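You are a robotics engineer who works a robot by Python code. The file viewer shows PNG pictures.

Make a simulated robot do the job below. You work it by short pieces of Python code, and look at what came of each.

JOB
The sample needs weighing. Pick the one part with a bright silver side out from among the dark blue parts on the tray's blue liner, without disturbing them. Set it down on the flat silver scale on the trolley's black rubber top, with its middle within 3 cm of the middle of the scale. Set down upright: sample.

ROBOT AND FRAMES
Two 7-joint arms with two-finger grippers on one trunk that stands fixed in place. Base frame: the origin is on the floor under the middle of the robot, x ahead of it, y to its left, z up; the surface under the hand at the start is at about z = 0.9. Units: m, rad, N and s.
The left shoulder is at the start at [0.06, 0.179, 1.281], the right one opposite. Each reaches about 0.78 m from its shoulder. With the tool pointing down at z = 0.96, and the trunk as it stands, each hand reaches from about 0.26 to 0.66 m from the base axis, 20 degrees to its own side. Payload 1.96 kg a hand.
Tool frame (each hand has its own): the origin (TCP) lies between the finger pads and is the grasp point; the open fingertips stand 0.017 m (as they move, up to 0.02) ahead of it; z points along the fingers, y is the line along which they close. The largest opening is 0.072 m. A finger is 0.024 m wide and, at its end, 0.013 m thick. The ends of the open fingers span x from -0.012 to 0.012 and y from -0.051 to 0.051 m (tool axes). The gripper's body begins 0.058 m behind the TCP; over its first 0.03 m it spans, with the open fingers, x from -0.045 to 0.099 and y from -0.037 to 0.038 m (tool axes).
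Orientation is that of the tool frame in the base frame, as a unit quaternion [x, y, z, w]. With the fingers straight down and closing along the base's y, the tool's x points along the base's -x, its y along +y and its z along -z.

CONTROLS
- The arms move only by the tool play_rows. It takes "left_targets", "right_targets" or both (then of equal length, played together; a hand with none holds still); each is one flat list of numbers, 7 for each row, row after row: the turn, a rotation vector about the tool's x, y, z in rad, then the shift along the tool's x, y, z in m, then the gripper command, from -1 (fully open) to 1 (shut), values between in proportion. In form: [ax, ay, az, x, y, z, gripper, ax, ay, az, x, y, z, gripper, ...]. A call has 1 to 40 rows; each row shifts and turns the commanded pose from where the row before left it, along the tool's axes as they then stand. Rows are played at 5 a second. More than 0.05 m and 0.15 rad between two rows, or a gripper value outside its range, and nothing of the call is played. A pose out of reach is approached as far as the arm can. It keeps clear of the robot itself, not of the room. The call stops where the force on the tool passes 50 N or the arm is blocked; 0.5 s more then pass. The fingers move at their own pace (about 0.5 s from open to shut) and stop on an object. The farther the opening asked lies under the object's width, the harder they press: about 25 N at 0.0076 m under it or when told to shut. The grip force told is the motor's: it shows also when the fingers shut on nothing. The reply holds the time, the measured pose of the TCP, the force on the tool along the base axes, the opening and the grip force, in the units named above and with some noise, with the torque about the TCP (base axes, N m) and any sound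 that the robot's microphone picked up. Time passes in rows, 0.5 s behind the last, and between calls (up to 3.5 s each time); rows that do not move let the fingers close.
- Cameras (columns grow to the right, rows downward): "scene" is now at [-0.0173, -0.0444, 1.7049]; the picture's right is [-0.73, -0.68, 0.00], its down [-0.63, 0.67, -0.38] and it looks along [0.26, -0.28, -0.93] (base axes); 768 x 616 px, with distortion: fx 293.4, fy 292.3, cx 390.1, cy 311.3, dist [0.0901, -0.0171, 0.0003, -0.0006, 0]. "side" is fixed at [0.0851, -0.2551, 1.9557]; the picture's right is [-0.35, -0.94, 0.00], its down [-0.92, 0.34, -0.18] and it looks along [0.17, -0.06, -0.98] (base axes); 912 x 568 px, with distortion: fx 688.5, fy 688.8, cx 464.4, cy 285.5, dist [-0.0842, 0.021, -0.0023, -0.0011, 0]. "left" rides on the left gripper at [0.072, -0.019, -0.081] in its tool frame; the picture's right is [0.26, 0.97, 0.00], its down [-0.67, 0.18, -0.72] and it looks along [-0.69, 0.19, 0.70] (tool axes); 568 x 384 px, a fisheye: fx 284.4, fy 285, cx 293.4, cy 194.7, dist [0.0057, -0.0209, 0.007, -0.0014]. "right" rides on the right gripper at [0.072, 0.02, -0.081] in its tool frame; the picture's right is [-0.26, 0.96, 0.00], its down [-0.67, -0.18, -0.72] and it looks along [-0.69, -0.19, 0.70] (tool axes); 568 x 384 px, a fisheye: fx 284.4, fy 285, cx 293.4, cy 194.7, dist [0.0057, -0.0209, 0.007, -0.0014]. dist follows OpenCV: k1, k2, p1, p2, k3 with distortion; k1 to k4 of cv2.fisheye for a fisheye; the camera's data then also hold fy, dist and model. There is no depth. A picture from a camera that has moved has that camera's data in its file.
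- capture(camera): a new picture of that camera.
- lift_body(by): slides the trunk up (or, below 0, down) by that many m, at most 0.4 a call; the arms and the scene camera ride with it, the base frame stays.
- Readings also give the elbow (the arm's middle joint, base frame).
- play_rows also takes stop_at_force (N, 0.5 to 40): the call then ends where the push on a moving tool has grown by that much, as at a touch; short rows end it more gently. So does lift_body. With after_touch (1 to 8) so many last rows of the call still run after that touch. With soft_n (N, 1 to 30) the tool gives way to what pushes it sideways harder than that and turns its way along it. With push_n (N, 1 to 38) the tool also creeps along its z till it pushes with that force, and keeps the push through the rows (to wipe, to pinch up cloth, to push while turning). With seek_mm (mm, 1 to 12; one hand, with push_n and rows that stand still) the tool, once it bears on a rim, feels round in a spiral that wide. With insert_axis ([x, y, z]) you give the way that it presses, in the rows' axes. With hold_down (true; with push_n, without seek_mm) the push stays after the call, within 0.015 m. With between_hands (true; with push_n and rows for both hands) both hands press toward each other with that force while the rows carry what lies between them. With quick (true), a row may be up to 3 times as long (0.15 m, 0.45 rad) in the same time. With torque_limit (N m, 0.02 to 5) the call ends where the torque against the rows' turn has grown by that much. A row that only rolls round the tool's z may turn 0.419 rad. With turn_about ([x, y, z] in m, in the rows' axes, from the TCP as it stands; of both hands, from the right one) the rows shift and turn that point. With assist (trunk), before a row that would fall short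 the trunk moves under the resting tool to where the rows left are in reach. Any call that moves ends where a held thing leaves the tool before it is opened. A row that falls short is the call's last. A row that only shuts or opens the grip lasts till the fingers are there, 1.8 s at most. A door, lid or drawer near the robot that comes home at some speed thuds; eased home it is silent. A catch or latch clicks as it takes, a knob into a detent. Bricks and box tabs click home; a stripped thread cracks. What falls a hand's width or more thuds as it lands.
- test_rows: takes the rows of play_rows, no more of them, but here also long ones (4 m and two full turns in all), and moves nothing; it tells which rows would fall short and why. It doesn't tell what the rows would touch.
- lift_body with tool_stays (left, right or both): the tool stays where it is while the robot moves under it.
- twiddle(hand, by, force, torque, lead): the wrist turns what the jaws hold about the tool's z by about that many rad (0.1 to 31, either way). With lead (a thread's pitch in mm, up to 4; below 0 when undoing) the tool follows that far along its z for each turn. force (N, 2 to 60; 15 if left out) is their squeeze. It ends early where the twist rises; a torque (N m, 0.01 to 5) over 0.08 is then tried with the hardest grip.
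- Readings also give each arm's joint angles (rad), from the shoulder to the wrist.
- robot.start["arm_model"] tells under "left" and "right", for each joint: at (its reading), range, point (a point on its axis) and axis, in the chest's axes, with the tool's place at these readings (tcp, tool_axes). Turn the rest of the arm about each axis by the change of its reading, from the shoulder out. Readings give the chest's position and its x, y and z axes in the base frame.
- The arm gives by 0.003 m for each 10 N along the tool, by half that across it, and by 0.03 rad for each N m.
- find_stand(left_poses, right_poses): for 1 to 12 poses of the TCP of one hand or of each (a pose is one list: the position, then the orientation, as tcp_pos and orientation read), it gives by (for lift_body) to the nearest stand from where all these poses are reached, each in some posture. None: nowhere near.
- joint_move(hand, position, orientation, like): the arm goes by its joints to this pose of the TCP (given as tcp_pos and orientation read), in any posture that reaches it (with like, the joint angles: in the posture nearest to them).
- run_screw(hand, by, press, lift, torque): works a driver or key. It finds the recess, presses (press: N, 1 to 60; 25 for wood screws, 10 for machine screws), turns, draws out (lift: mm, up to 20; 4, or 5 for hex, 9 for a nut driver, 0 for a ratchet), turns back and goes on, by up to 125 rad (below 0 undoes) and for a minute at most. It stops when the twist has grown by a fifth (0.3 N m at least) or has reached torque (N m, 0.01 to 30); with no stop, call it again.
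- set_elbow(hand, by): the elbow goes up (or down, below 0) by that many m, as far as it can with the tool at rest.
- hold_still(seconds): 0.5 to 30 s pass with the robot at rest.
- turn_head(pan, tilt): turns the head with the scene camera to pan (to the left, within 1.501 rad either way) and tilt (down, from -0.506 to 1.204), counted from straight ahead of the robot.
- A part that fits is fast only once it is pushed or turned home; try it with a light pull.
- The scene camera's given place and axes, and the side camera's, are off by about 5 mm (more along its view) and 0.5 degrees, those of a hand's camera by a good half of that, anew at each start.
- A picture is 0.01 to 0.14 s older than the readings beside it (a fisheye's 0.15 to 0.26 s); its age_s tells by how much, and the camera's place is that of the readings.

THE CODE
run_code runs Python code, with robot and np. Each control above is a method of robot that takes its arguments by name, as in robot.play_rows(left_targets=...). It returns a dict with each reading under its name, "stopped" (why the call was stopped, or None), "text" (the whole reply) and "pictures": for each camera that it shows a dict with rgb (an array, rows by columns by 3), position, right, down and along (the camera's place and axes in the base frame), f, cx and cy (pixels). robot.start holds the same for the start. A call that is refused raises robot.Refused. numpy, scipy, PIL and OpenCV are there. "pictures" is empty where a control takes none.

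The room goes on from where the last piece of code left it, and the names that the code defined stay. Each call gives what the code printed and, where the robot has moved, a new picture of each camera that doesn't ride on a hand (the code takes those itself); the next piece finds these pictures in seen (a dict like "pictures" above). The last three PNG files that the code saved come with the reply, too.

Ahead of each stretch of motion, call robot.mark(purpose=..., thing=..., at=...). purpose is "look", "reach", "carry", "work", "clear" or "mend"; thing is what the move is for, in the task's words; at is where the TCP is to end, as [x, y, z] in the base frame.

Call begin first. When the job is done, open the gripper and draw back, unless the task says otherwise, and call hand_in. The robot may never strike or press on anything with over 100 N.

Request:
begin()

```text
The code runs in /workdir/runs/start0.
clock: 0.0
left_tcp_pos: [0.4609, -0.0488, 1.2731]
left_orientation: [-0.001, 1.0, 0.0, 0.0]
left_ft_force: [0.0, -0.3, -1.0]
left_torque: [-0.02, 0.0, 0.0]
left_width: 0.0719
left_finger_force: 0.0
left_joint angles: [0.265, 0.815, 1.292, 1.382, 2.363, -1.501, -2.162]
left_elbow: [0.2631, 0.2006, 1.4605]
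right_tcp_pos: [0.2877, -0.3929, 1.2023]
right_orientation: [-0.002, 1.0, 0.0, 0.0]
right_ft_force: [-0.2, -0.6, 0.5]
right_torque: [-0.02, -0.02, 0.02]
right_width: 0.0719
right_finger_force: 0.0
right_joint angles: [0.836, 0.014, 0.079, 2.196, -0.002, 0.93, -0.757]
right_elbow: [0.0896, -0.2054, 1.5495]
trunk travel left (down, up): [-0.826, 0.164]
chest position: [0.0019, -0.0005, 1.2806]
chest axes: [[1.0, 0.0004, -0.0015], [-0.0004, 1.0, 0.0009], [0.0015, -0.0009, 1.0]]
head pan, tilt: [-0.819, 1.18]
at 0 s; pictures: scene, side
```

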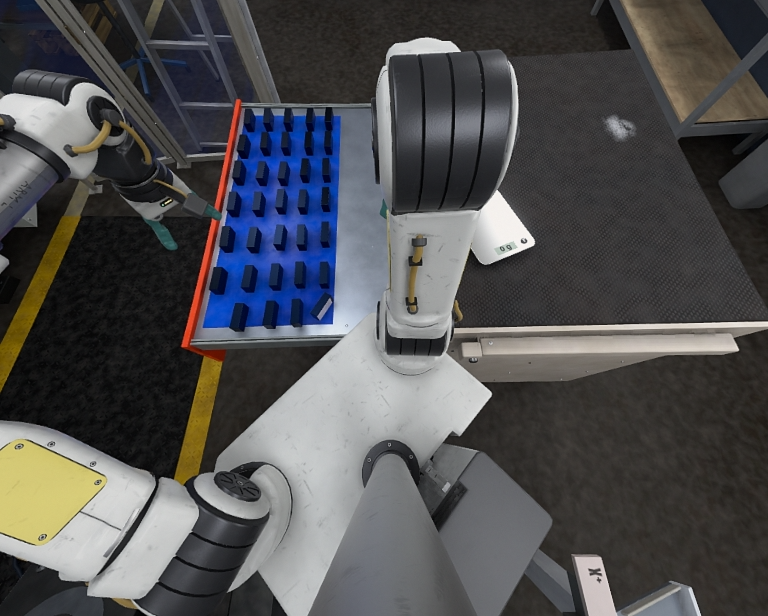

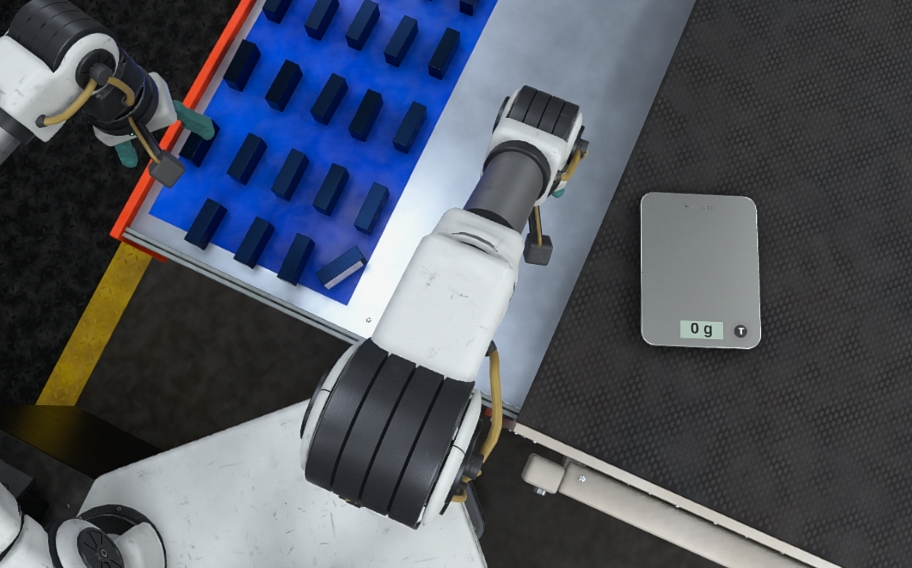

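```python
from PIL import Image
import cv2
print(robot.start.keys())
P=robot.start['pictures']
for k,v in P.items():
    print(k,{a:b for a,b in v.items() if a!='rgb'})
def crop(pic,box,s,name):
    im=Image.fromarray(pic['rgb']).crop(box)
    im=im.resize((int(im.width*s),int(im.height*s)),Image.BICUBIC); im.save(name)
crop(P['side'],(270,180,420,320),6,'a.png')
crop(P['scene'],(280,250,370,340),10,'b.png')
r=robot.capture(camera='right'); print(r['text'])
Image.fromarray(r['pictures']['right']['rgb']).resize((1136,768)).save('c.png')
print(robot.start['arm_model'])
```

```text
dict_keys(['stopped', 'text', 'clock', 'left_tcp_pos', 'left_orientation', 'left_ft_force', 'left_torque', 'left_width', 'left_finger_force', 'left_joint angles', 'left_elbow', 'right_tcp_pos', 'right_orientation', 'right_ft_force', 'right_torque', 'right_width', 'right_finger_force', 'right_joint angles', 'right_elbow', 'trunk travel left (down, up)', 'chest position', 'chest axes', 'head pan, tilt', 'pictures', 'arm_model'])
scene {'position': array([-0.0173, -0.0444,  1.7049]), 'right': array([-7.295e-01, -6.840e-01,  5.000e-04]), 'down': array([-0.6329,  0.6748, -0.3796]), 'along': array([ 0.2593, -0.2772, -0.9252]), 'f': 293.4, 'cx': 390.1, 'cy': 311.3, 'fy': 292.3, 'dist': array([ 0.0901, -0.0171,  0.0003, -0.0006,  0.    ]), 'model': 'radial', 'age_s': 0.026}
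right {'position': array([ 0.216 , -0.3748,  1.2822]), 'right': array([0.2602, 0.9655, 0.001 ]), 'down': array([ 0.6749, -0.1827,  0.7149]), 'along': array([ 0.6905, -0.1853, -0.6993]), 'f': 284.4, 'cx': 293.4, 'cy': 194.7, 'fy': 285.0, 'dist': array([ 0.0057, -0.0209,  0.007 , -0.0014]), 'model': 'fisheye', 'age_s': 0.196}
left {'position': array([ 0.3894, -0.0666,  1.3535]), 'right': array([-2.624e-01,  9.649e-01, -7.000e-04]), 'down': array([0.6738, 0.1838, 0.7157]), 'along': array([ 0.6908,  0.1873, -0.6984]), 'f': 284.4, 'cx': 293.4, 'cy': 194.7, 'fy': 285.0, 'dist': array([ 0.0057, -0.0209,  0.007 , -0.0014]), 'model': 'fisheye', 'age_s': 0.194}
side {'position': array([ 0.0851, -0.2551,  1.9557]), 'right': array([-0.3499, -0.9368,  0.    ]), 'down': array([-0.9211,  0.344 , -0.1824]), 'along': array([ 0.1709, -0.0638, -0.9832]), 'f': 688.5, 'cx': 464.4, 'cy': 285.5, 'fy': 688.8, 'dist': array([-0.0842,  0.021 , -0.0023, -0.0011,  0.    ]), 'model': 'radial', 'age_s': 0.026}
taken
{'left': {'at': [0.26459, 0.81489, 1.29224, 1.3823, 2.3637, -1.50186, -2.16264], 'range': [[-2.25147, 2.25147], [-0.31416, 2.70526], [-2.56563, 2.56563], [0.03491, 2.56563], [-2.86234, 2.86234], [-2.00713, 0.95993], [-3.00197, 3.00197]], 'point': [[0.0583, 0.1796, -0.0997], [0.0581, 0.1797, 0.0003], [0.1149, 0.1952, 0.0559], [0.2624, 0.2009, 0.1788], [0.3393, 0.1301, 0.1968], [0.4579, -0.046, 0.1826], [0.4581, -0.0461, 0.1126]], 'axis': [[-0.0015, 0.0009, 1.0], [-0.2615, 0.9652, -0.0013], [-0.7014, -0.1909, -0.6868], [0.5656, 0.4372, -0.6992], [-0.5575, 0.8275, 0.0665], [-0.8294, -0.5586, -0.0014], [-0.0025, 0.0012, 1.0]], 'slides': [False, False, False, False, False, False, False], 'tcp': [0.4584, -0.0463, -0.0054], 'tool_axes': [[-1.0, -0.0009, -0.0025], [-0.0009, 1.0, -0.0012], [0.0025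, -0.0012, -1.0]]}, 'right': {'at': [0.83689, 0.01431, 0.07871, 2.19632, -0.00122, 0.93078, -0.758], 'range': [[-2.25147, 2.25147], [-0.31416, 2.70526], [-2.56563, 2.56563], [0.03491, 2.56563], [-2.86234, 2.86234], [-2.00713, 0.95993], [-3.00197, 3.00197]], 'point': [[0.0583, -0.1775, -0.0994], [0.0581, -0.1774, 0.0006], [0.0588, -0.1782, 0.0816], [0.0854, -0.2038, 0.2701], [0.1588, -0.2732, 0.2382], [0.2831, -0.3907, 0.1114], [0.2832, -0.3908, 0.0414]], 'axis': [[0.0015, -0.0009, -1.0], [0.7425, 0.6698, 0.0005], [0.0081, -0.0097, 0.9999], [0.6876, 0.7261, 0.0015], [0.5839, -0.5517, -0.5955], [0.687, 0.7266, 0.0004], [0.0018, -0.0011, -1.0]], 'slides': [False, False, False, False, False, False, False], 'tcp': [0.2834, -0.3909, -0.0766], 'tool_axes': [[-1.0, -0.0006, -0.0018], [-0.0006, 1.0, -0.0011], [0.0018, -0.0011, -1.0]]}}
at 0 s; pictures: a.png, b.png, c.png
```

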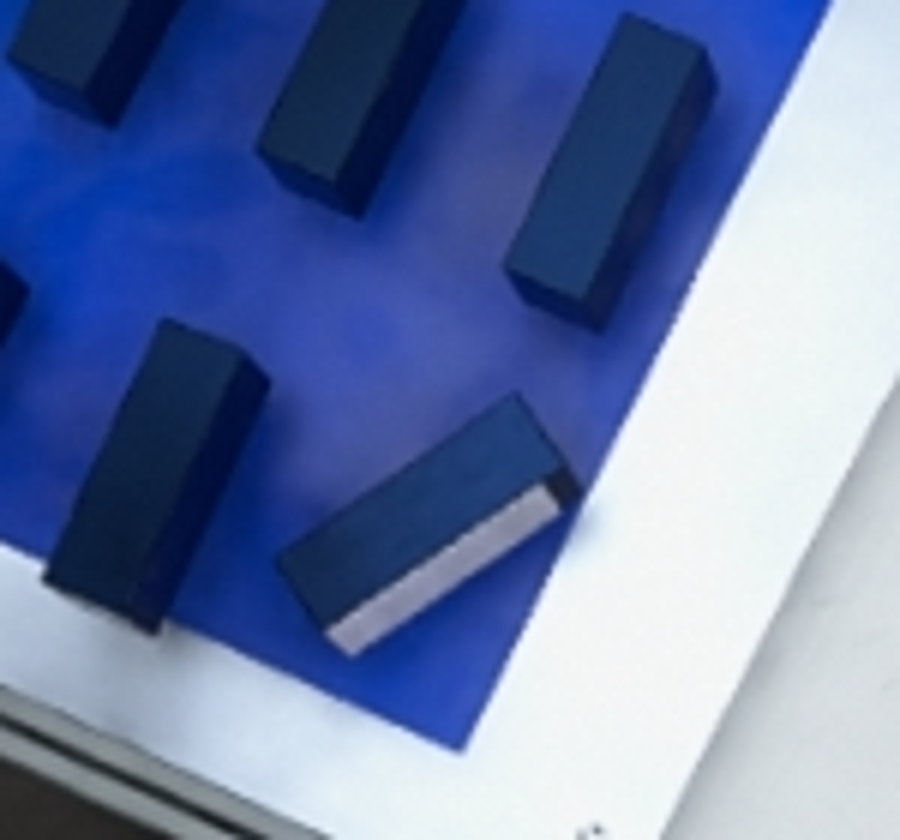

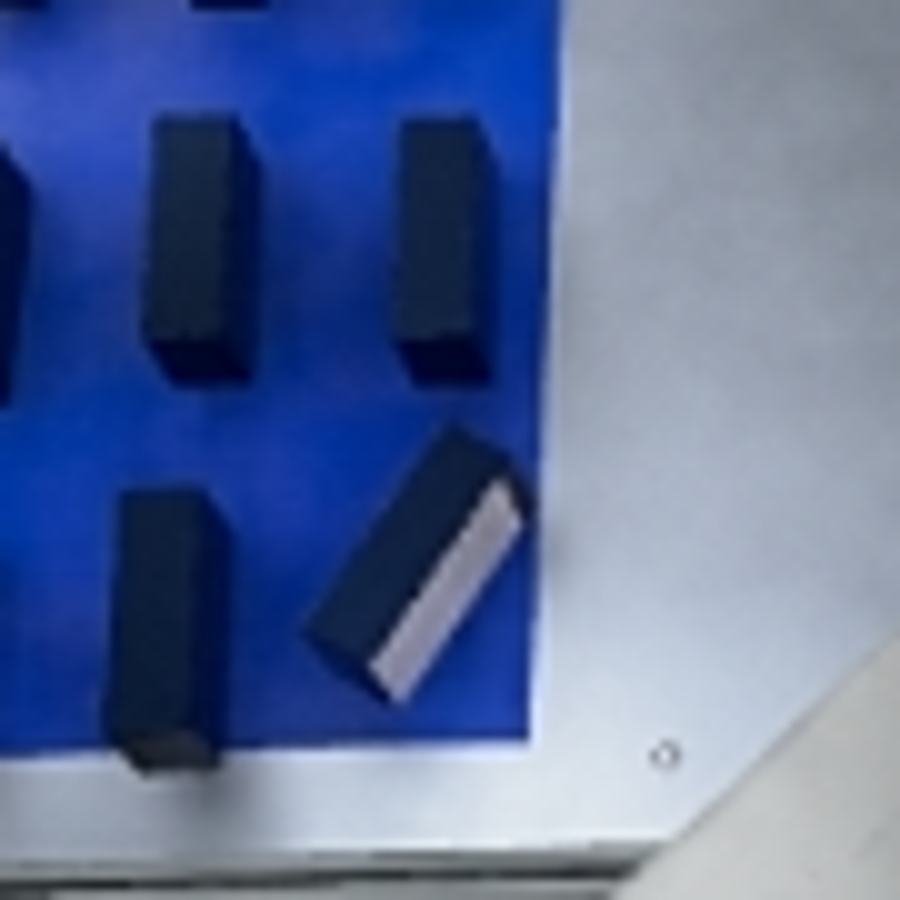

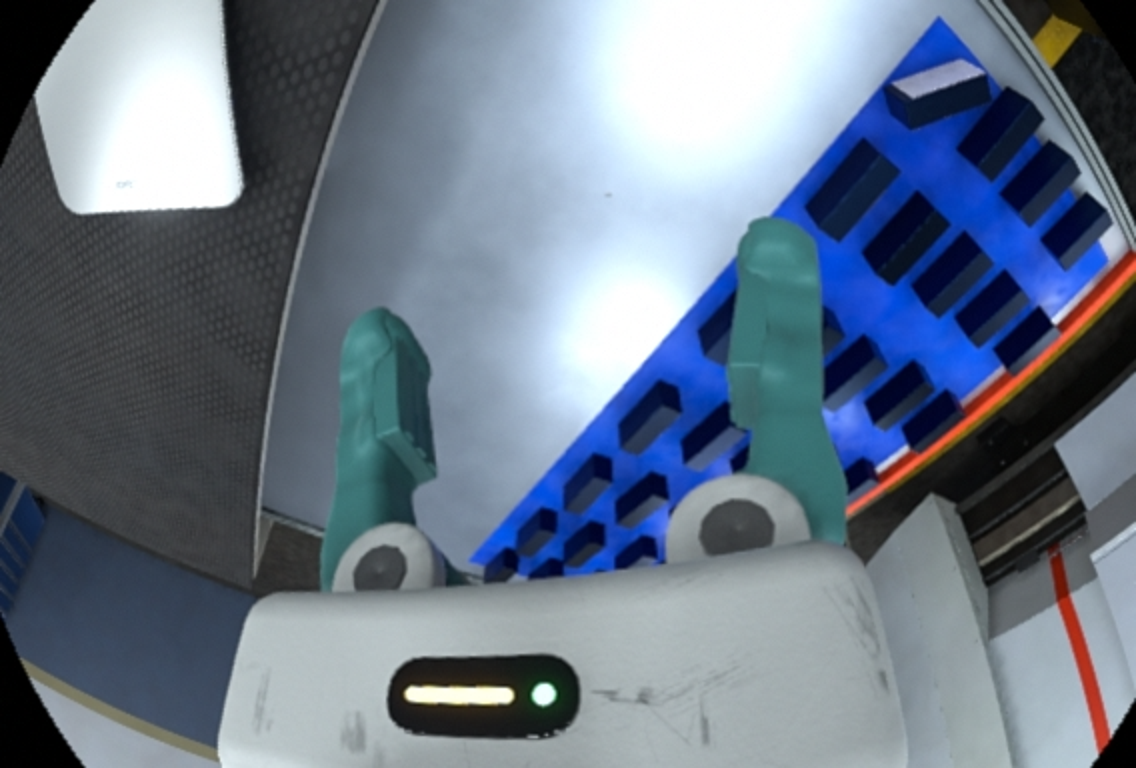

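```python
from scipy.spatial.transform import Rotation as Rot
from scipy.optimize import least_squares
def KK(p): return np.array([[p['f'],0,p['cx']],[0,p['fy'],p['cy']],[0,0,1.]])
def RR(p):
    M=np.array([p['right'],p['down'],p['along']],float).T
    U,_,V=np.linalg.svd(M); return U@V
def ray(p,uv):
    uv=np.array(uv,float).reshape(-1,1,2)
    if p['model']=='fisheye': n=cv2.fisheye.undistortPoints(uv,KK(p),np.array(p['dist'],float))
    else: n=cv2.undistortPointsIter(uv,KK(p),np.array(p['dist'],float),None,None,(3,100,1e-9))
    n=n.reshape(-1,2); d=np.c_[n,np.ones(len(n))]@RR(p).T
    return d/np.linalg.norm(d,axis=1,keepdims=True)
def proj(p,X):
    X=np.array(X,float).reshape(-1,3); c=(X-p['position'])@RR(p)
    if p['model']=='fisheye': u,_=cv2.fisheye.projectPoints(c.reshape(-1,1,3),np.zeros(3),np.zeros(3),KK(p),np.array(p['dist'],float))
    else: u,_=cv2.projectPoints(c,np.zeros(3),np.zeros(3),KK(p),np.array(p['dist'],float))
    return u.reshape(-1,2)
def onz(p,uv,z):
    d=ray(p,uv); return p['position']+d*((z-p['position'][2])/d[:,2:3])
def tri(obs):
    A=np.zeros((3,3));b=np.zeros(3)
    for p,uv in obs:
        d=ray(p,uv)[0];M=np.eye(3)-np.outer(d,d);A+=M;b+=M@p['position']
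    X=np.linalg.solve(A,b)
    return X,[np.round(proj(p,X)[0]-uv,1) for p,uv in obs]
np.set_printoptions(precision=4,suppress=True)
R0=r['pictures']['right']
L0=robot.capture(camera='left')['pictures']['left']
crop(R0,(420,0,520,90),10,'a.png')
Image.fromarray(L0['rgb']).resize((1136,768),Image.BICUBIC).save('b.png')
crop(P['side'],(620,170,790,370),5,'c.png')
```

```text
at 0 s; pictures: a.png, b.png, c.png
```

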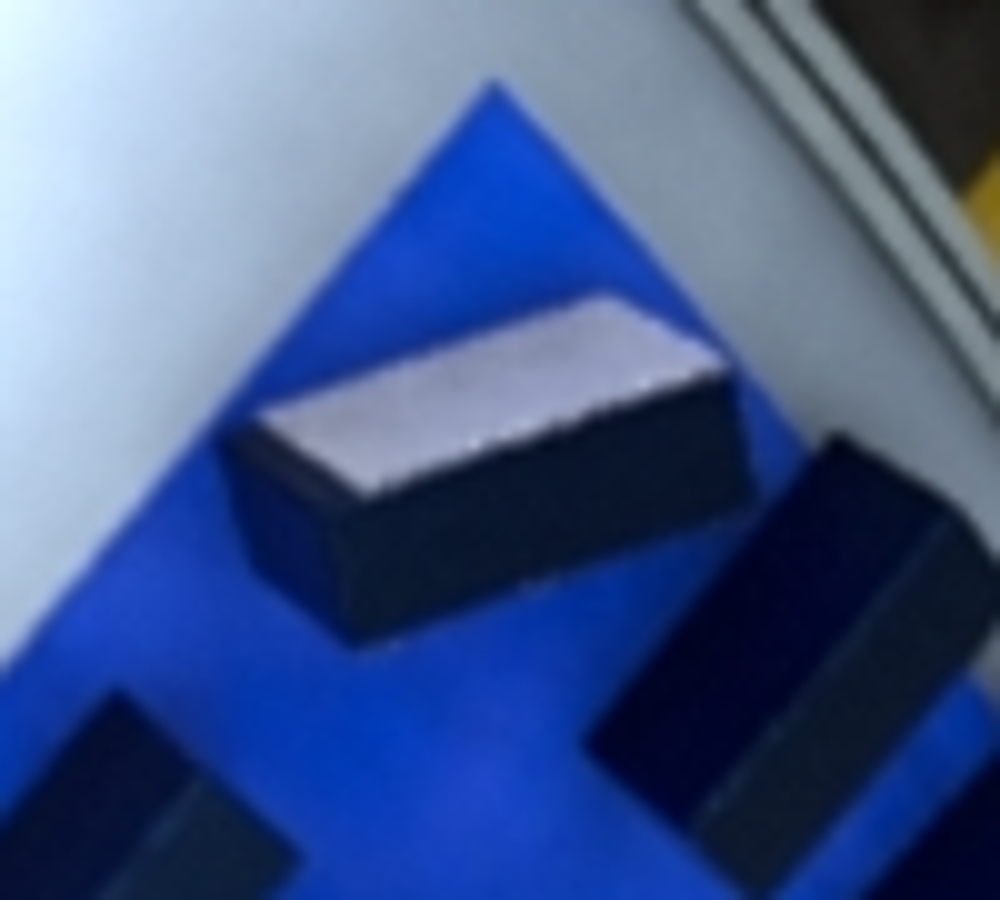

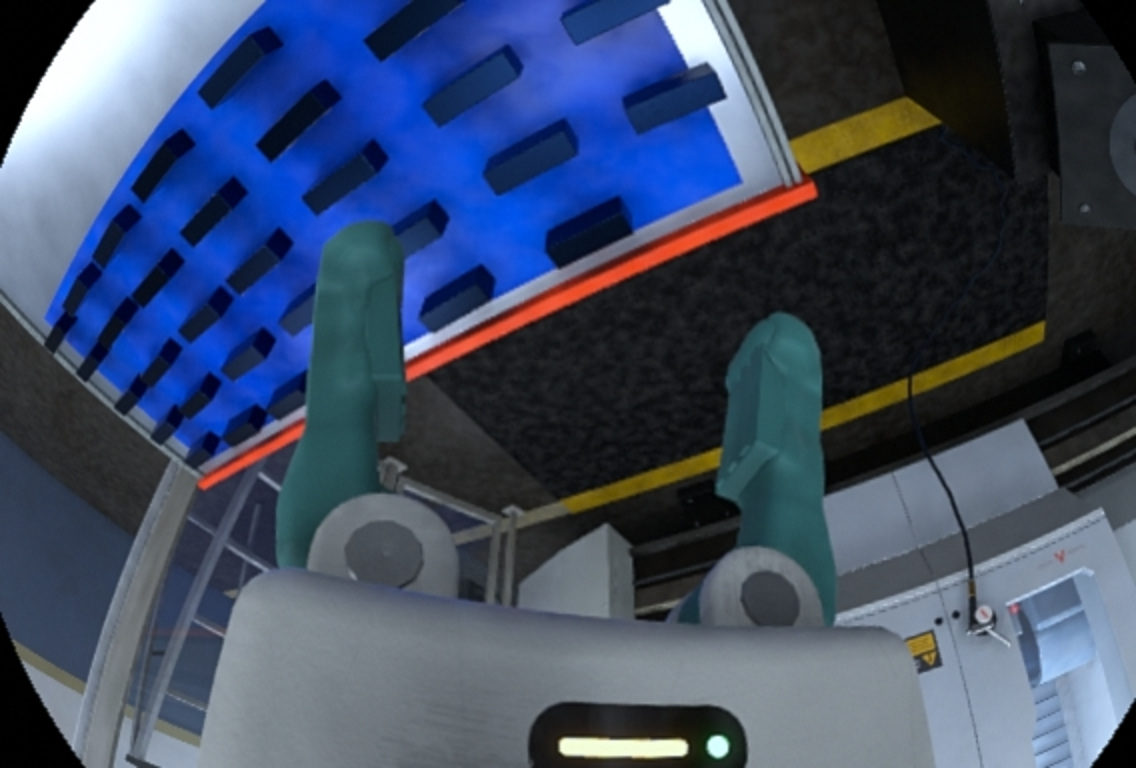

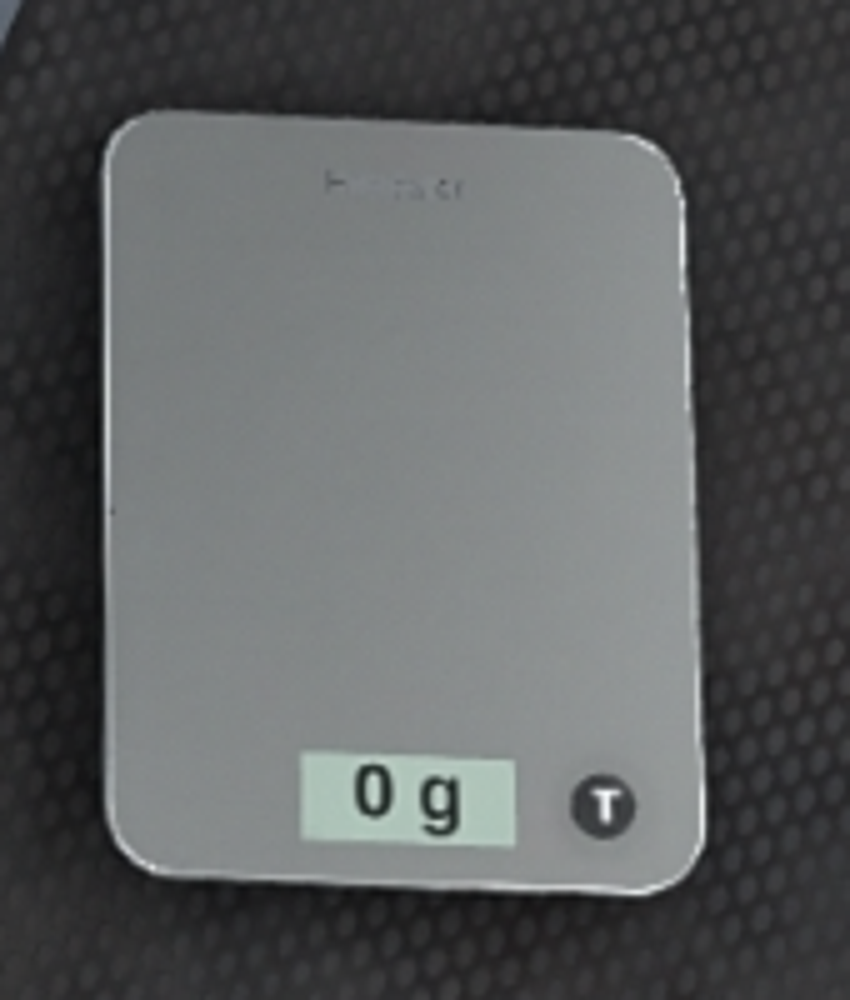

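```python
S,C=P['side'],P['scene']
def cv_(box,s): return lambda x,y: np.array([box[0]+x/s-.5,box[1]+y/s-.5])
fs,fc,fr=cv_((270,180),6),cv_((280,250),10),cv_((420,0),10)
pts={'A':((517,392),(453,424),(355,650)),'B':((567,466),(514,463),(340,508)),'C':((325,630),(366,668),(728,367)),'D':((275,560),(303,632),(757,505)),"C'":((350,658),(400,706),(608,292)),"B'":((584,497),(535,503),(220,430)),'liner':((463,752),(530,742),(494,77))}
T={}
for k,(a,b,c) in pts.items():
    X,e=tri([(S,fs(*a)),(C,fc(*b)),(R0,fr(*c))]);T[k]=X;print(k,X,e)
    print('    ',tri([(S,fs(*a)),(R0,fr(*c))])[0],tri([(C,fc(*b)),(R0,fr(*c))])[0],tri([(S,fs(*a)),(C,fc(*b))])[0])
crop(C,(460,180,550,280),9,'a.png')
crop(R0,(0,0,140,130),7,'b.png')
```

```text
A [ 0.3758 -0.1886  0.937 ] [array([1.1, 1.8]), array([0.1, 0.6]), array([0.3, 3.2])]
     [ 0.3773 -0.1865  0.9309] [ 0.3731 -0.1893  0.939 ] [ 0.3779 -0.1888  0.9379]
B [ 0.3528 -0.1929  0.9396] [array([0.1, 2. ]), array([0.4, 0.2]), array([0., 3.])]
     [ 0.3523 -0.193   0.939 ] [ 0.3508 -0.1926  0.9407] [ 0.357  -0.1937  0.934 ]
C [ 0.3365 -0.1224  0.9344] [array([0.4, 1.2]), array([0.7, 0.7]), array([0.6, 3.1])]
     [ 0.3359 -0.1217  0.9316] [ 0.3352 -0.1227  0.9351] [ 0.3382 -0.1224  0.9364]
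D [ 0.3575 -0.1169  0.9355] [array([0.9, 1.2]), array([0.4, 0.7]), array([0.5, 3. ])]
     [ 0.3577 -0.1152  0.9312] [ 0.3558 -0.1176  0.9366] [ 0.3585 -0.117   0.939 ]
C' [ 0.3345 -0.1235  0.9042] [array([1.2, 1. ]), array([0.5, 0.8]), array([1. , 3.1])]
     [ 0.3347 -0.1212  0.898 ] [ 0.3329 -0.1246  0.9054] [ 0.3348 -0.1233  0.9108]
B' [ 0.3529 -0.194   0.9065] [array([0.9, 1.2]), array([0.6, 0.7]), array([0.9, 3.3])]
     [ 0.3535 -0.1923  0.8997] [ 0.3511 -0.1945  0.9079] [ 0.3541 -0.1936  0.9106]
liner [ 0.3007 -0.1423  0.9023] [array([1. , 1.5]), array([0.4, 0.4]), array([0.9, 3. ])]
     [ 0.3004 -0.1414  0.8992] [ 0.299  -0.1429  0.9032] [ 0.303  -0.1421  0.9026]
at 0 s; pictures: a.png, b.png
```

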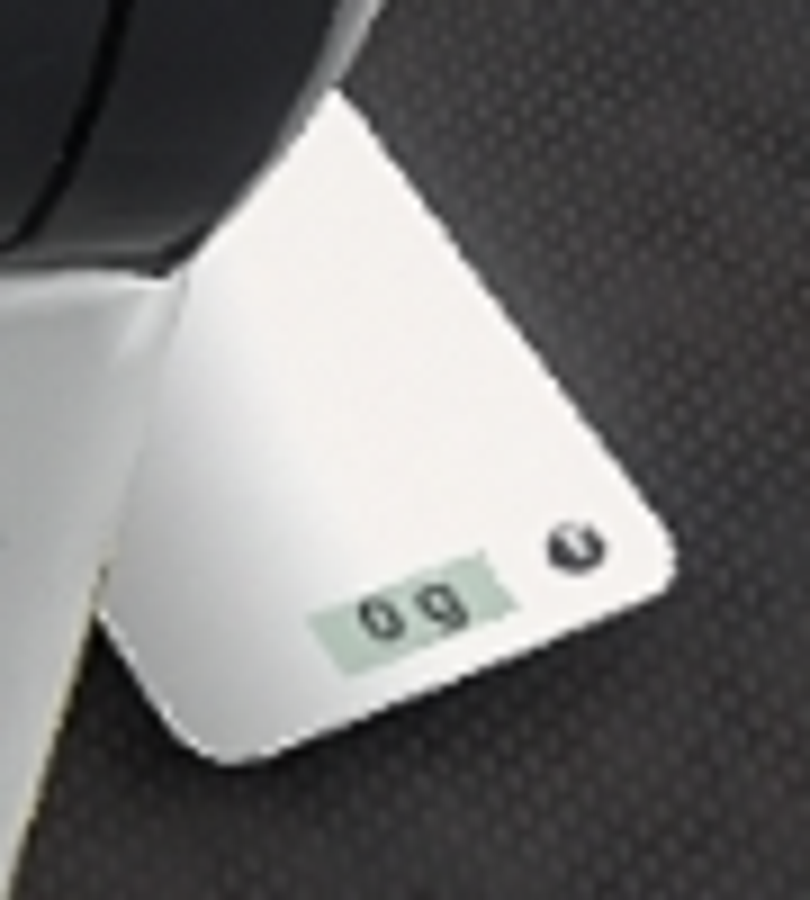

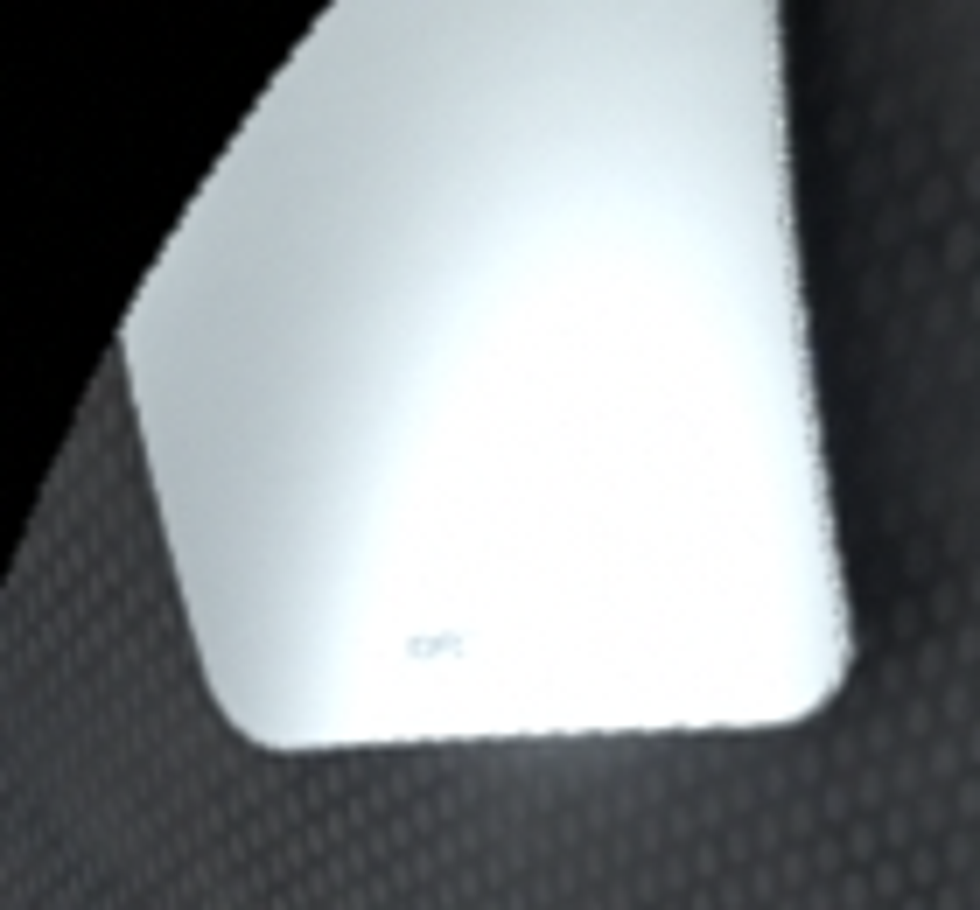

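```python
gs,gc,gr=cv_((620,170),5),cv_((460,180),9),cv_((0,0),7)
print('T',tri([(S,gs(603,806)),(C,gc(576,547))]))
for a,b in [((302,751),(307,614)),((516,760),(483,551)),((516,847),(520,609)),((302,839),(343,679))]:
    print(tri([(S,gs(*a)),(C,gc(*b))]))
print('far left',tri([(S,gs(120,125)),(R0,gr(838,702))]))
print('far right',tri([(S,gs(666,148)),(R0,gr(238,733))]))
for z in (0.91,0.92,0.93):
    c=onz(S,[gs(103,108),gs(682,133),gs(710,897),gs(106,876)],z);print(z,c,c.mean(0),np.linalg.norm(c-np.roll(c,1,0),axis=1))
ctr=np.mean([T[k] for k in 'ABCD'],0);print(ctr)
N1=onz(S,[fs(625,12),fs(703,45),fs(582,302),fs(503,268)],.936)
N2=onz(S,[fs(163,317),fs(242,348),fs(125,612),fs(43,580)],.936)
N3=onz(S,[fs(257,150),fs(335,183)],.936)
SA=onz(S,[fs(*pts[k][0]) for k in 'ABCD'],.936)
print(SA,SA.mean(0))
u=(SA[2]+SA[3]-SA[0]-SA[1]);u/=np.linalg.norm(u);w=np.array([u[1],-u[0],0]);print(u,w,np.degrees(np.arctan2(w[1],w[0])))
for N in (SA,N1,N2,N3): print(np.c_[(N-SA.mean(0))@u,(N-SA.mean(0))@w])
```

```text
T (array([ 0.0531, -0.6506,  1.023 ]), [array([0.5, 0.6]), array([-0.4, -0.1])])
(array([ 0.0975, -0.5771,  1.0236]), [array([0.4, 0.4]), array([-0.3, -0.1])])
(array([ 0.0733, -0.6346,  1.0188]), [array([0.6, 0.7]), array([-0.5, -0.1])])
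(array([ 0.0521, -0.6238,  1.0202]), [array([0.1, 0.1]), array([-0.1, -0. ])])
(array([ 0.0758, -0.5681,  1.0207]), [array([0., 0.]), array([-0., -0.])])
far left (array([ 0.2827, -0.6073,  1.0041]), [array([0.6, 1.5]), array([0.8, 1.7])])
far right (array([ 0.219 , -0.7539,  1.0084]), [array([0.4, 2.1]), array([0.6, 2. ])])
0.91 [[ 0.312  -0.6393  0.91  ]
 [ 0.2391 -0.8139  0.91  ]
 [ 0.0123 -0.7183  0.91  ]
 [ 0.0859 -0.5436  0.91  ]] [ 0.1623 -0.6788  0.91  ] [0.2455 0.1891 0.2461 0.1895]
0.92 [[ 0.3098 -0.6357  0.92  ]
 [ 0.2377 -0.8085  0.92  ]
 [ 0.013  -0.7138  0.92  ]
 [ 0.0859 -0.5409  0.92  ]] [ 0.1616 -0.6747  0.92  ] [0.2432 0.1873 0.2438 0.1877]
0.93 [[ 0.3076 -0.632   0.93  ]
 [ 0.2362 -0.8032  0.93  ]
 [ 0.0137 -0.7094  0.93  ]
 [ 0.0859 -0.5381  0.93  ]] [ 0.1609 -0.6707  0.93  ] [0.2408 0.1855 0.2414 0.1859]
[ 0.3556 -0.1552  0.9366]
[[ 0.3794 -0.1879  0.936 ]
 [ 0.3567 -0.1936  0.936 ]
 [ 0.3381 -0.1226  0.936 ]
 [ 0.3596 -0.1163  0.936 ]] [ 0.3584 -0.1551  0.936 ]
[-0.2599  0.9656  0.    ] [0.9656 0.2599 0.    ] 15.06385749693716
[[-0.0371  0.0117]
 [-0.0367 -0.0117]
 [ 0.0367 -0.0112]
 [ 0.0372  0.0112]]
[[-0.1162  0.0795]
 [-0.1276  0.0603]
 [-0.0638  0.0216]
 [-0.0524  0.0409]]
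[[0.0259 0.0811]
 [0.0138 0.0623]
 [0.0756 0.0222]
 [0.0882 0.0413]]
[[-0.0181  0.1042]
 [-0.0297  0.085 ]]
at 0 s; pictures: none, as the robot has not moved
```

```python
Rdown=Rot.from_quat([0,1,0,0])
def Ry(deg): return Rot.from_euler('z',deg,degrees=True)*Rdown
def G(wd): return float(np.clip(1-2*wd/0.072,-1,1))
def mkrows(p0,R0_,way):
    rows=[];p=np.array(p0,float);R=R0_
    for q,Q,g in way:
        rows+=list((R.inv()*Q).as_rotvec())+list(R.inv().apply(np.array(q)-p))+[g]
        p=np.array(q,float);R=Q
    a=np.array(rows).reshape(-1,7)
    print('rows',len(a),'max turn',np.linalg.norm(a[:,:3],axis=1).max(),'max shift',np.linalg.norm(a[:,3:6],axis=1).max())
    return [float(x) for x in rows]
from math import comb
def bez(cp,n,ease=None):
    cp=np.array(cp,float);t=np.linspace(0,1,1000);m=len(cp)-1
    B=sum(comb(m,i)*((1-t)**(m-i)*t**i)[:,None]*cp[i] for i in range(m+1))
    s=np.r_[0,np.cumsum(np.linalg.norm(np.diff(B,axis=0),axis=1))];s/=s[-1]
    x=np.arange(1,n+1)/n;e=3*x**2-2*x**3 if ease is None else ease(x)
    return np.array([np.interp(e,s,B[:,k]) for k in range(3)]).T,e
def slerp(Ra,Rb,e): return Ra*Rot.from_rotvec((Ra.inv()*Rb).as_rotvec()*e)
st=robot.start
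p0=np.array(st['right_tcp_pos']);Ra=Rot.from_quat(st['right_orientation'])
Rg=Ry(-75.5);pre=np.array([0.356,-0.155,0.995])
Q,e=bez([p0,[0.356,-0.155,1.09],pre],15)
way=[(q,slerp(Ra,Rg,k),G(0.072+(0.05-0.072)*k)) for q,k in zip(Q,e)]
rows1=mkrows(p0,Ra,way)
print(robot.test_rows(right_targets=rows1)['text'])
c=onz(S,[gs(103,108),gs(682,133),gs(710,897),gs(106,876)],1.013);print(c,c.mean(0))
sc=c.mean(0)
t=mkrows(p0,Ra,way+[([0.356,-0.155,0.922],Rg,0),([0.356,-0.155,1.0],Rg,0),([0.3,-0.28,1.1],Rg,0),([sc[0],sc[1],1.1],Rg,0),([sc[0],sc[1],1.03],Rg,0),([sc[0],sc[1],1.16],Rg,0)])
print(robot.test_rows(right_targets=t)['text'])
print(onz(S,[(517,420),(695,0)],1.0),onz(S,[(115,235),(245,0)],0.95))
```

```text
rows 15 max turn 0.1319765470915107 max shift 0.03355161143145511
every row is in reach
[[ 0.2896 -0.6015  1.013 ]
 [ 0.224  -0.7588  1.013 ]
 [ 0.0195 -0.6726  1.013 ]
 [ 0.0858 -0.5152  1.013 ]] [ 0.1547 -0.637   1.013 ]
rows 21 max turn 0.1319765470915107 max shift 0.38545908975526055
right hand would fall short: row 21 (row 21: joint 6 at its end (1 is at the shoulder); short by 0.021 m and 0.0 rad; another posture of the arm reaches the last pose; with assist the robot looks for a place from which the rows are in reach)
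[[ 0.0506 -0.3191  1.    ]
 [ 0.5499 -0.8146  1.    ]] [[ 0.521   0.1551  0.95  ]
 [ 0.8323 -0.1495  0.95  ]]
at 0 s; pictures: scene, side
```

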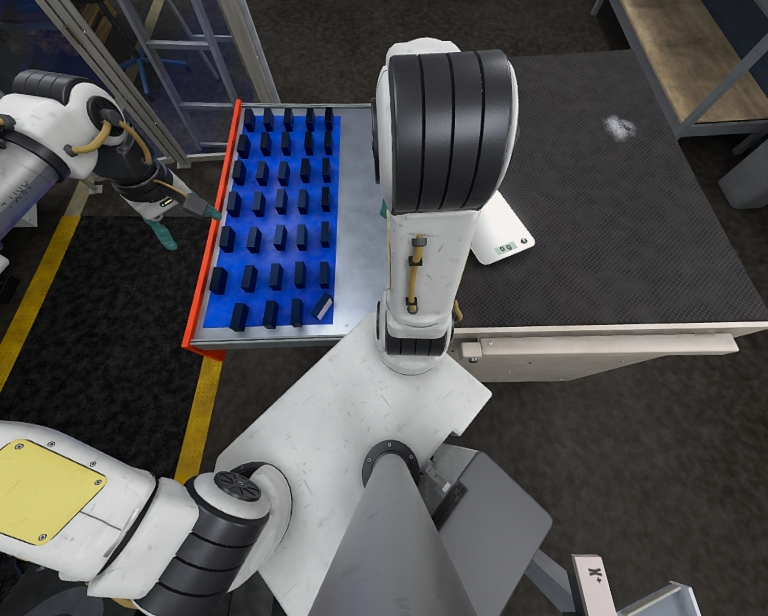

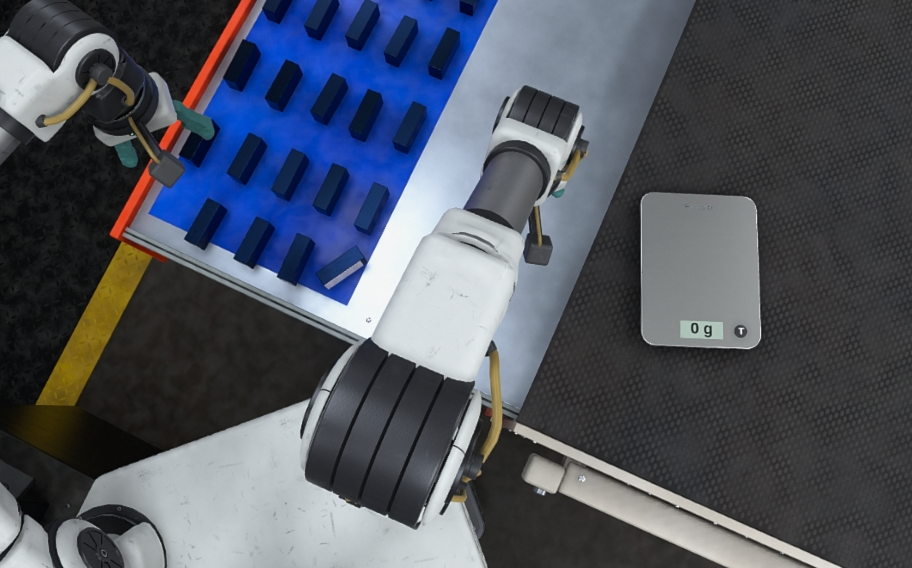

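```python
robot.mark(purpose='reach',thing='sample (the part with a bright silver side)',at=[float(x) for x in pre])
r1=robot.play_rows(right_targets=rows1);print(r1['text'])
R1=robot.capture(camera='right')['pictures']['right']
def overlay(p,X,name,s=2):
    im=cv2.resize(p['rgb'],None,fx=s,fy=s,interpolation=cv2.INTER_CUBIC).copy()
    for u_ in proj(p,X): cv2.circle(im,(int(round((u_[0]+.5)*s)),int(round((u_[1]+.5)*s))),3,(255,0,0),-1)
    Image.fromarray(im).save(name)
overlay(R1,[T[k] for k in T],'a.png')
```

```text
clock: 4.1
left_tcp_pos: [0.461, -0.0485, 1.2734]
left_orientation: [-0.001, 1.0, 0.001, -0.001]
left_ft_force: [0.0, 1.0, -0.3]
left_torque: [0.0, 0.01, 0.0]
left_width: 0.0719
left_finger_force: 0.1
left_joint angles: [0.264, 0.813, 1.293, 1.382, 2.365, -1.504, -2.161]
left_elbow: [0.2638, 0.1999, 1.4596]
right_tcp_pos: [0.3543, -0.1533, 0.9951]
right_orientation: [0.612, 0.791, 0.002, -0.001]
right_ft_force: [0.2, -0.3, -0.3]
right_torque: [0.0, -0.01, -0.01]
right_width: 0.0516
right_finger_force: 0.1
right_joint angles: [-0.016, 0.623, 0.068, 2.278, -0.157, 0.239, 1.541]
right_elbow: [0.2443, -0.1735, 1.4792]
right joints allow a turn about the tool's z of: [2.618, -5.411]
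trunk travel left (down, up): [-0.826, 0.164]
chest position: [0.0022, -0.0007, 1.2809]
chest axes: [[1.0, 0.0, -0.002], [0.0, 1.0, 0.0004], [0.002, -0.0004, 1.0]]
head pan, tilt: [-0.819, 1.18]
at 4 s; pictures: scene, side, a.png
```

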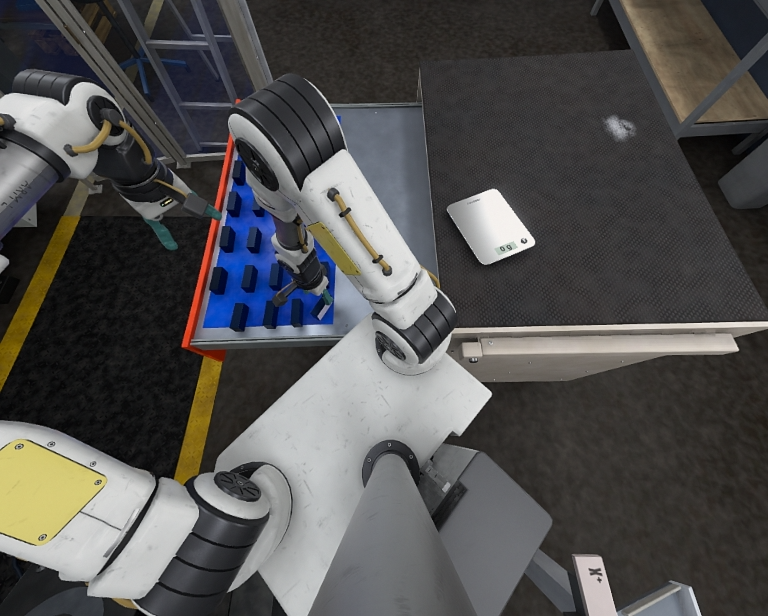

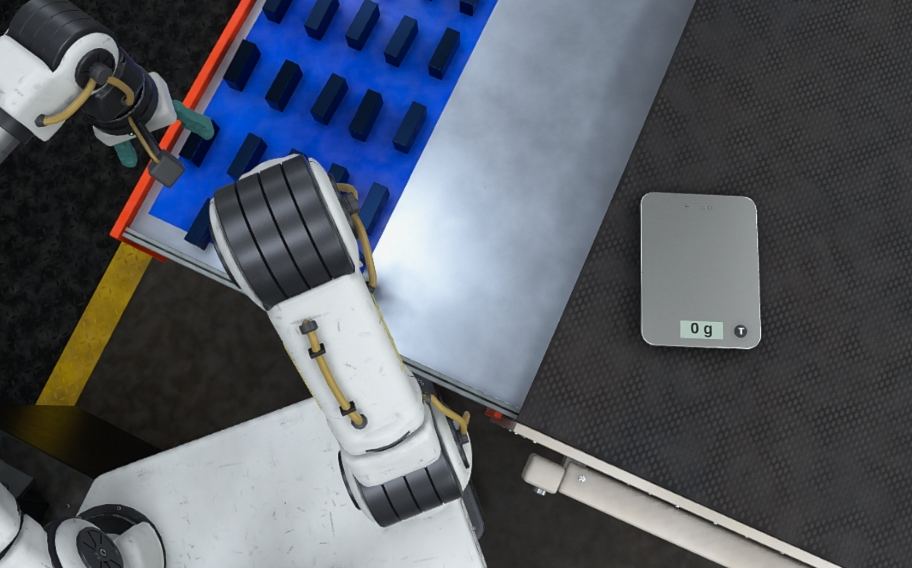

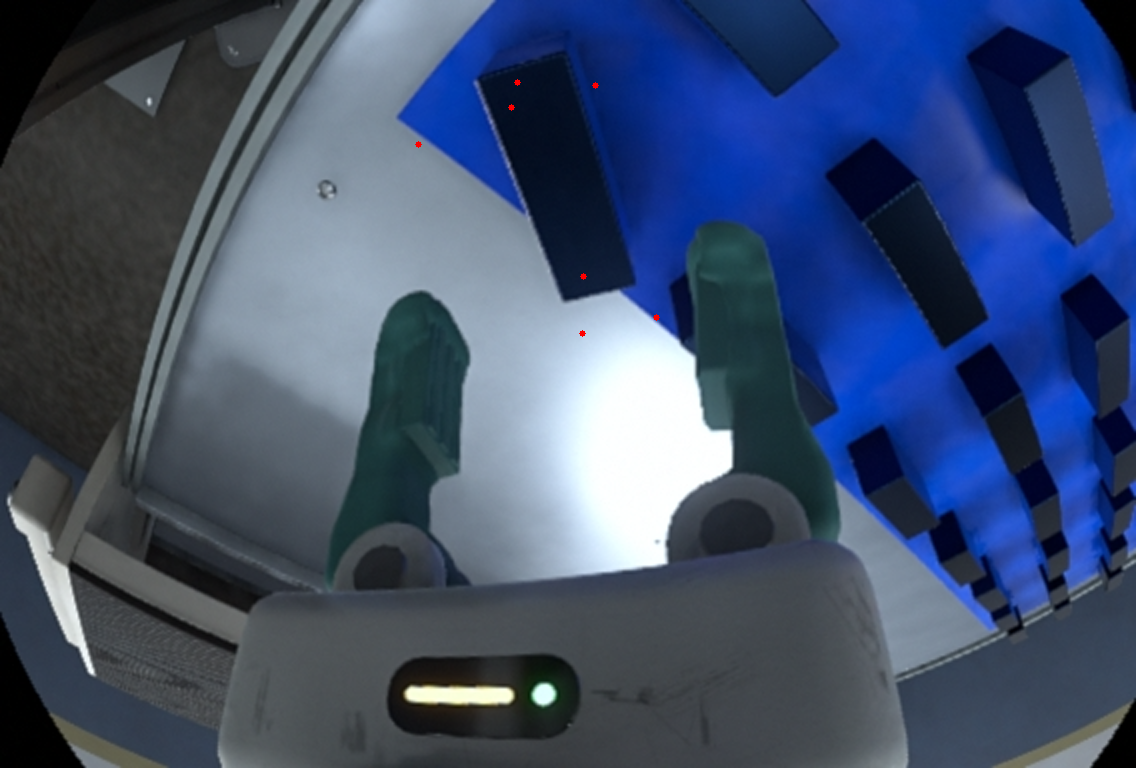

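```python
rr=robot.capture(camera='right');R1=rr['pictures']['right'];print({a:b for a,b in R1.items() if a!='rgb'})
def cropg(pic,box,s,name,g=0.6):
    a=(255*(pic['rgb']/255.)**g).astype(np.uint8)
    im=Image.fromarray(a).crop(box); im.resize((int(im.width*s),int(im.height*s)),Image.BICUBIC).save(name)
cropg(R1,(150,0,350,170),5,'a.png')
C1=seen['scene'];S1=seen['side']
crop(C1,(440,180,550,280),9,'b.png')
cropg(R1,(380,0,568,190),5,'c.png')
```

```text
{'position': array([ 0.3558, -0.0798,  1.0753]), 'right': array([ 0.9999, -0.014 ,  0.0024]), 'down': array([-0.0116, -0.6999,  0.7141]), 'along': array([-0.0083, -0.714 , -0.7   ]), 'f': 284.4, 'cx': 293.4, 'cy': 194.7, 'fy': 285.0, 'dist': array([ 0.0057, -0.0209,  0.007 , -0.0014]), 'model': 'fisheye', 'age_s': 0.19}
at 4 s; pictures: a.png, b.png, c.png
```

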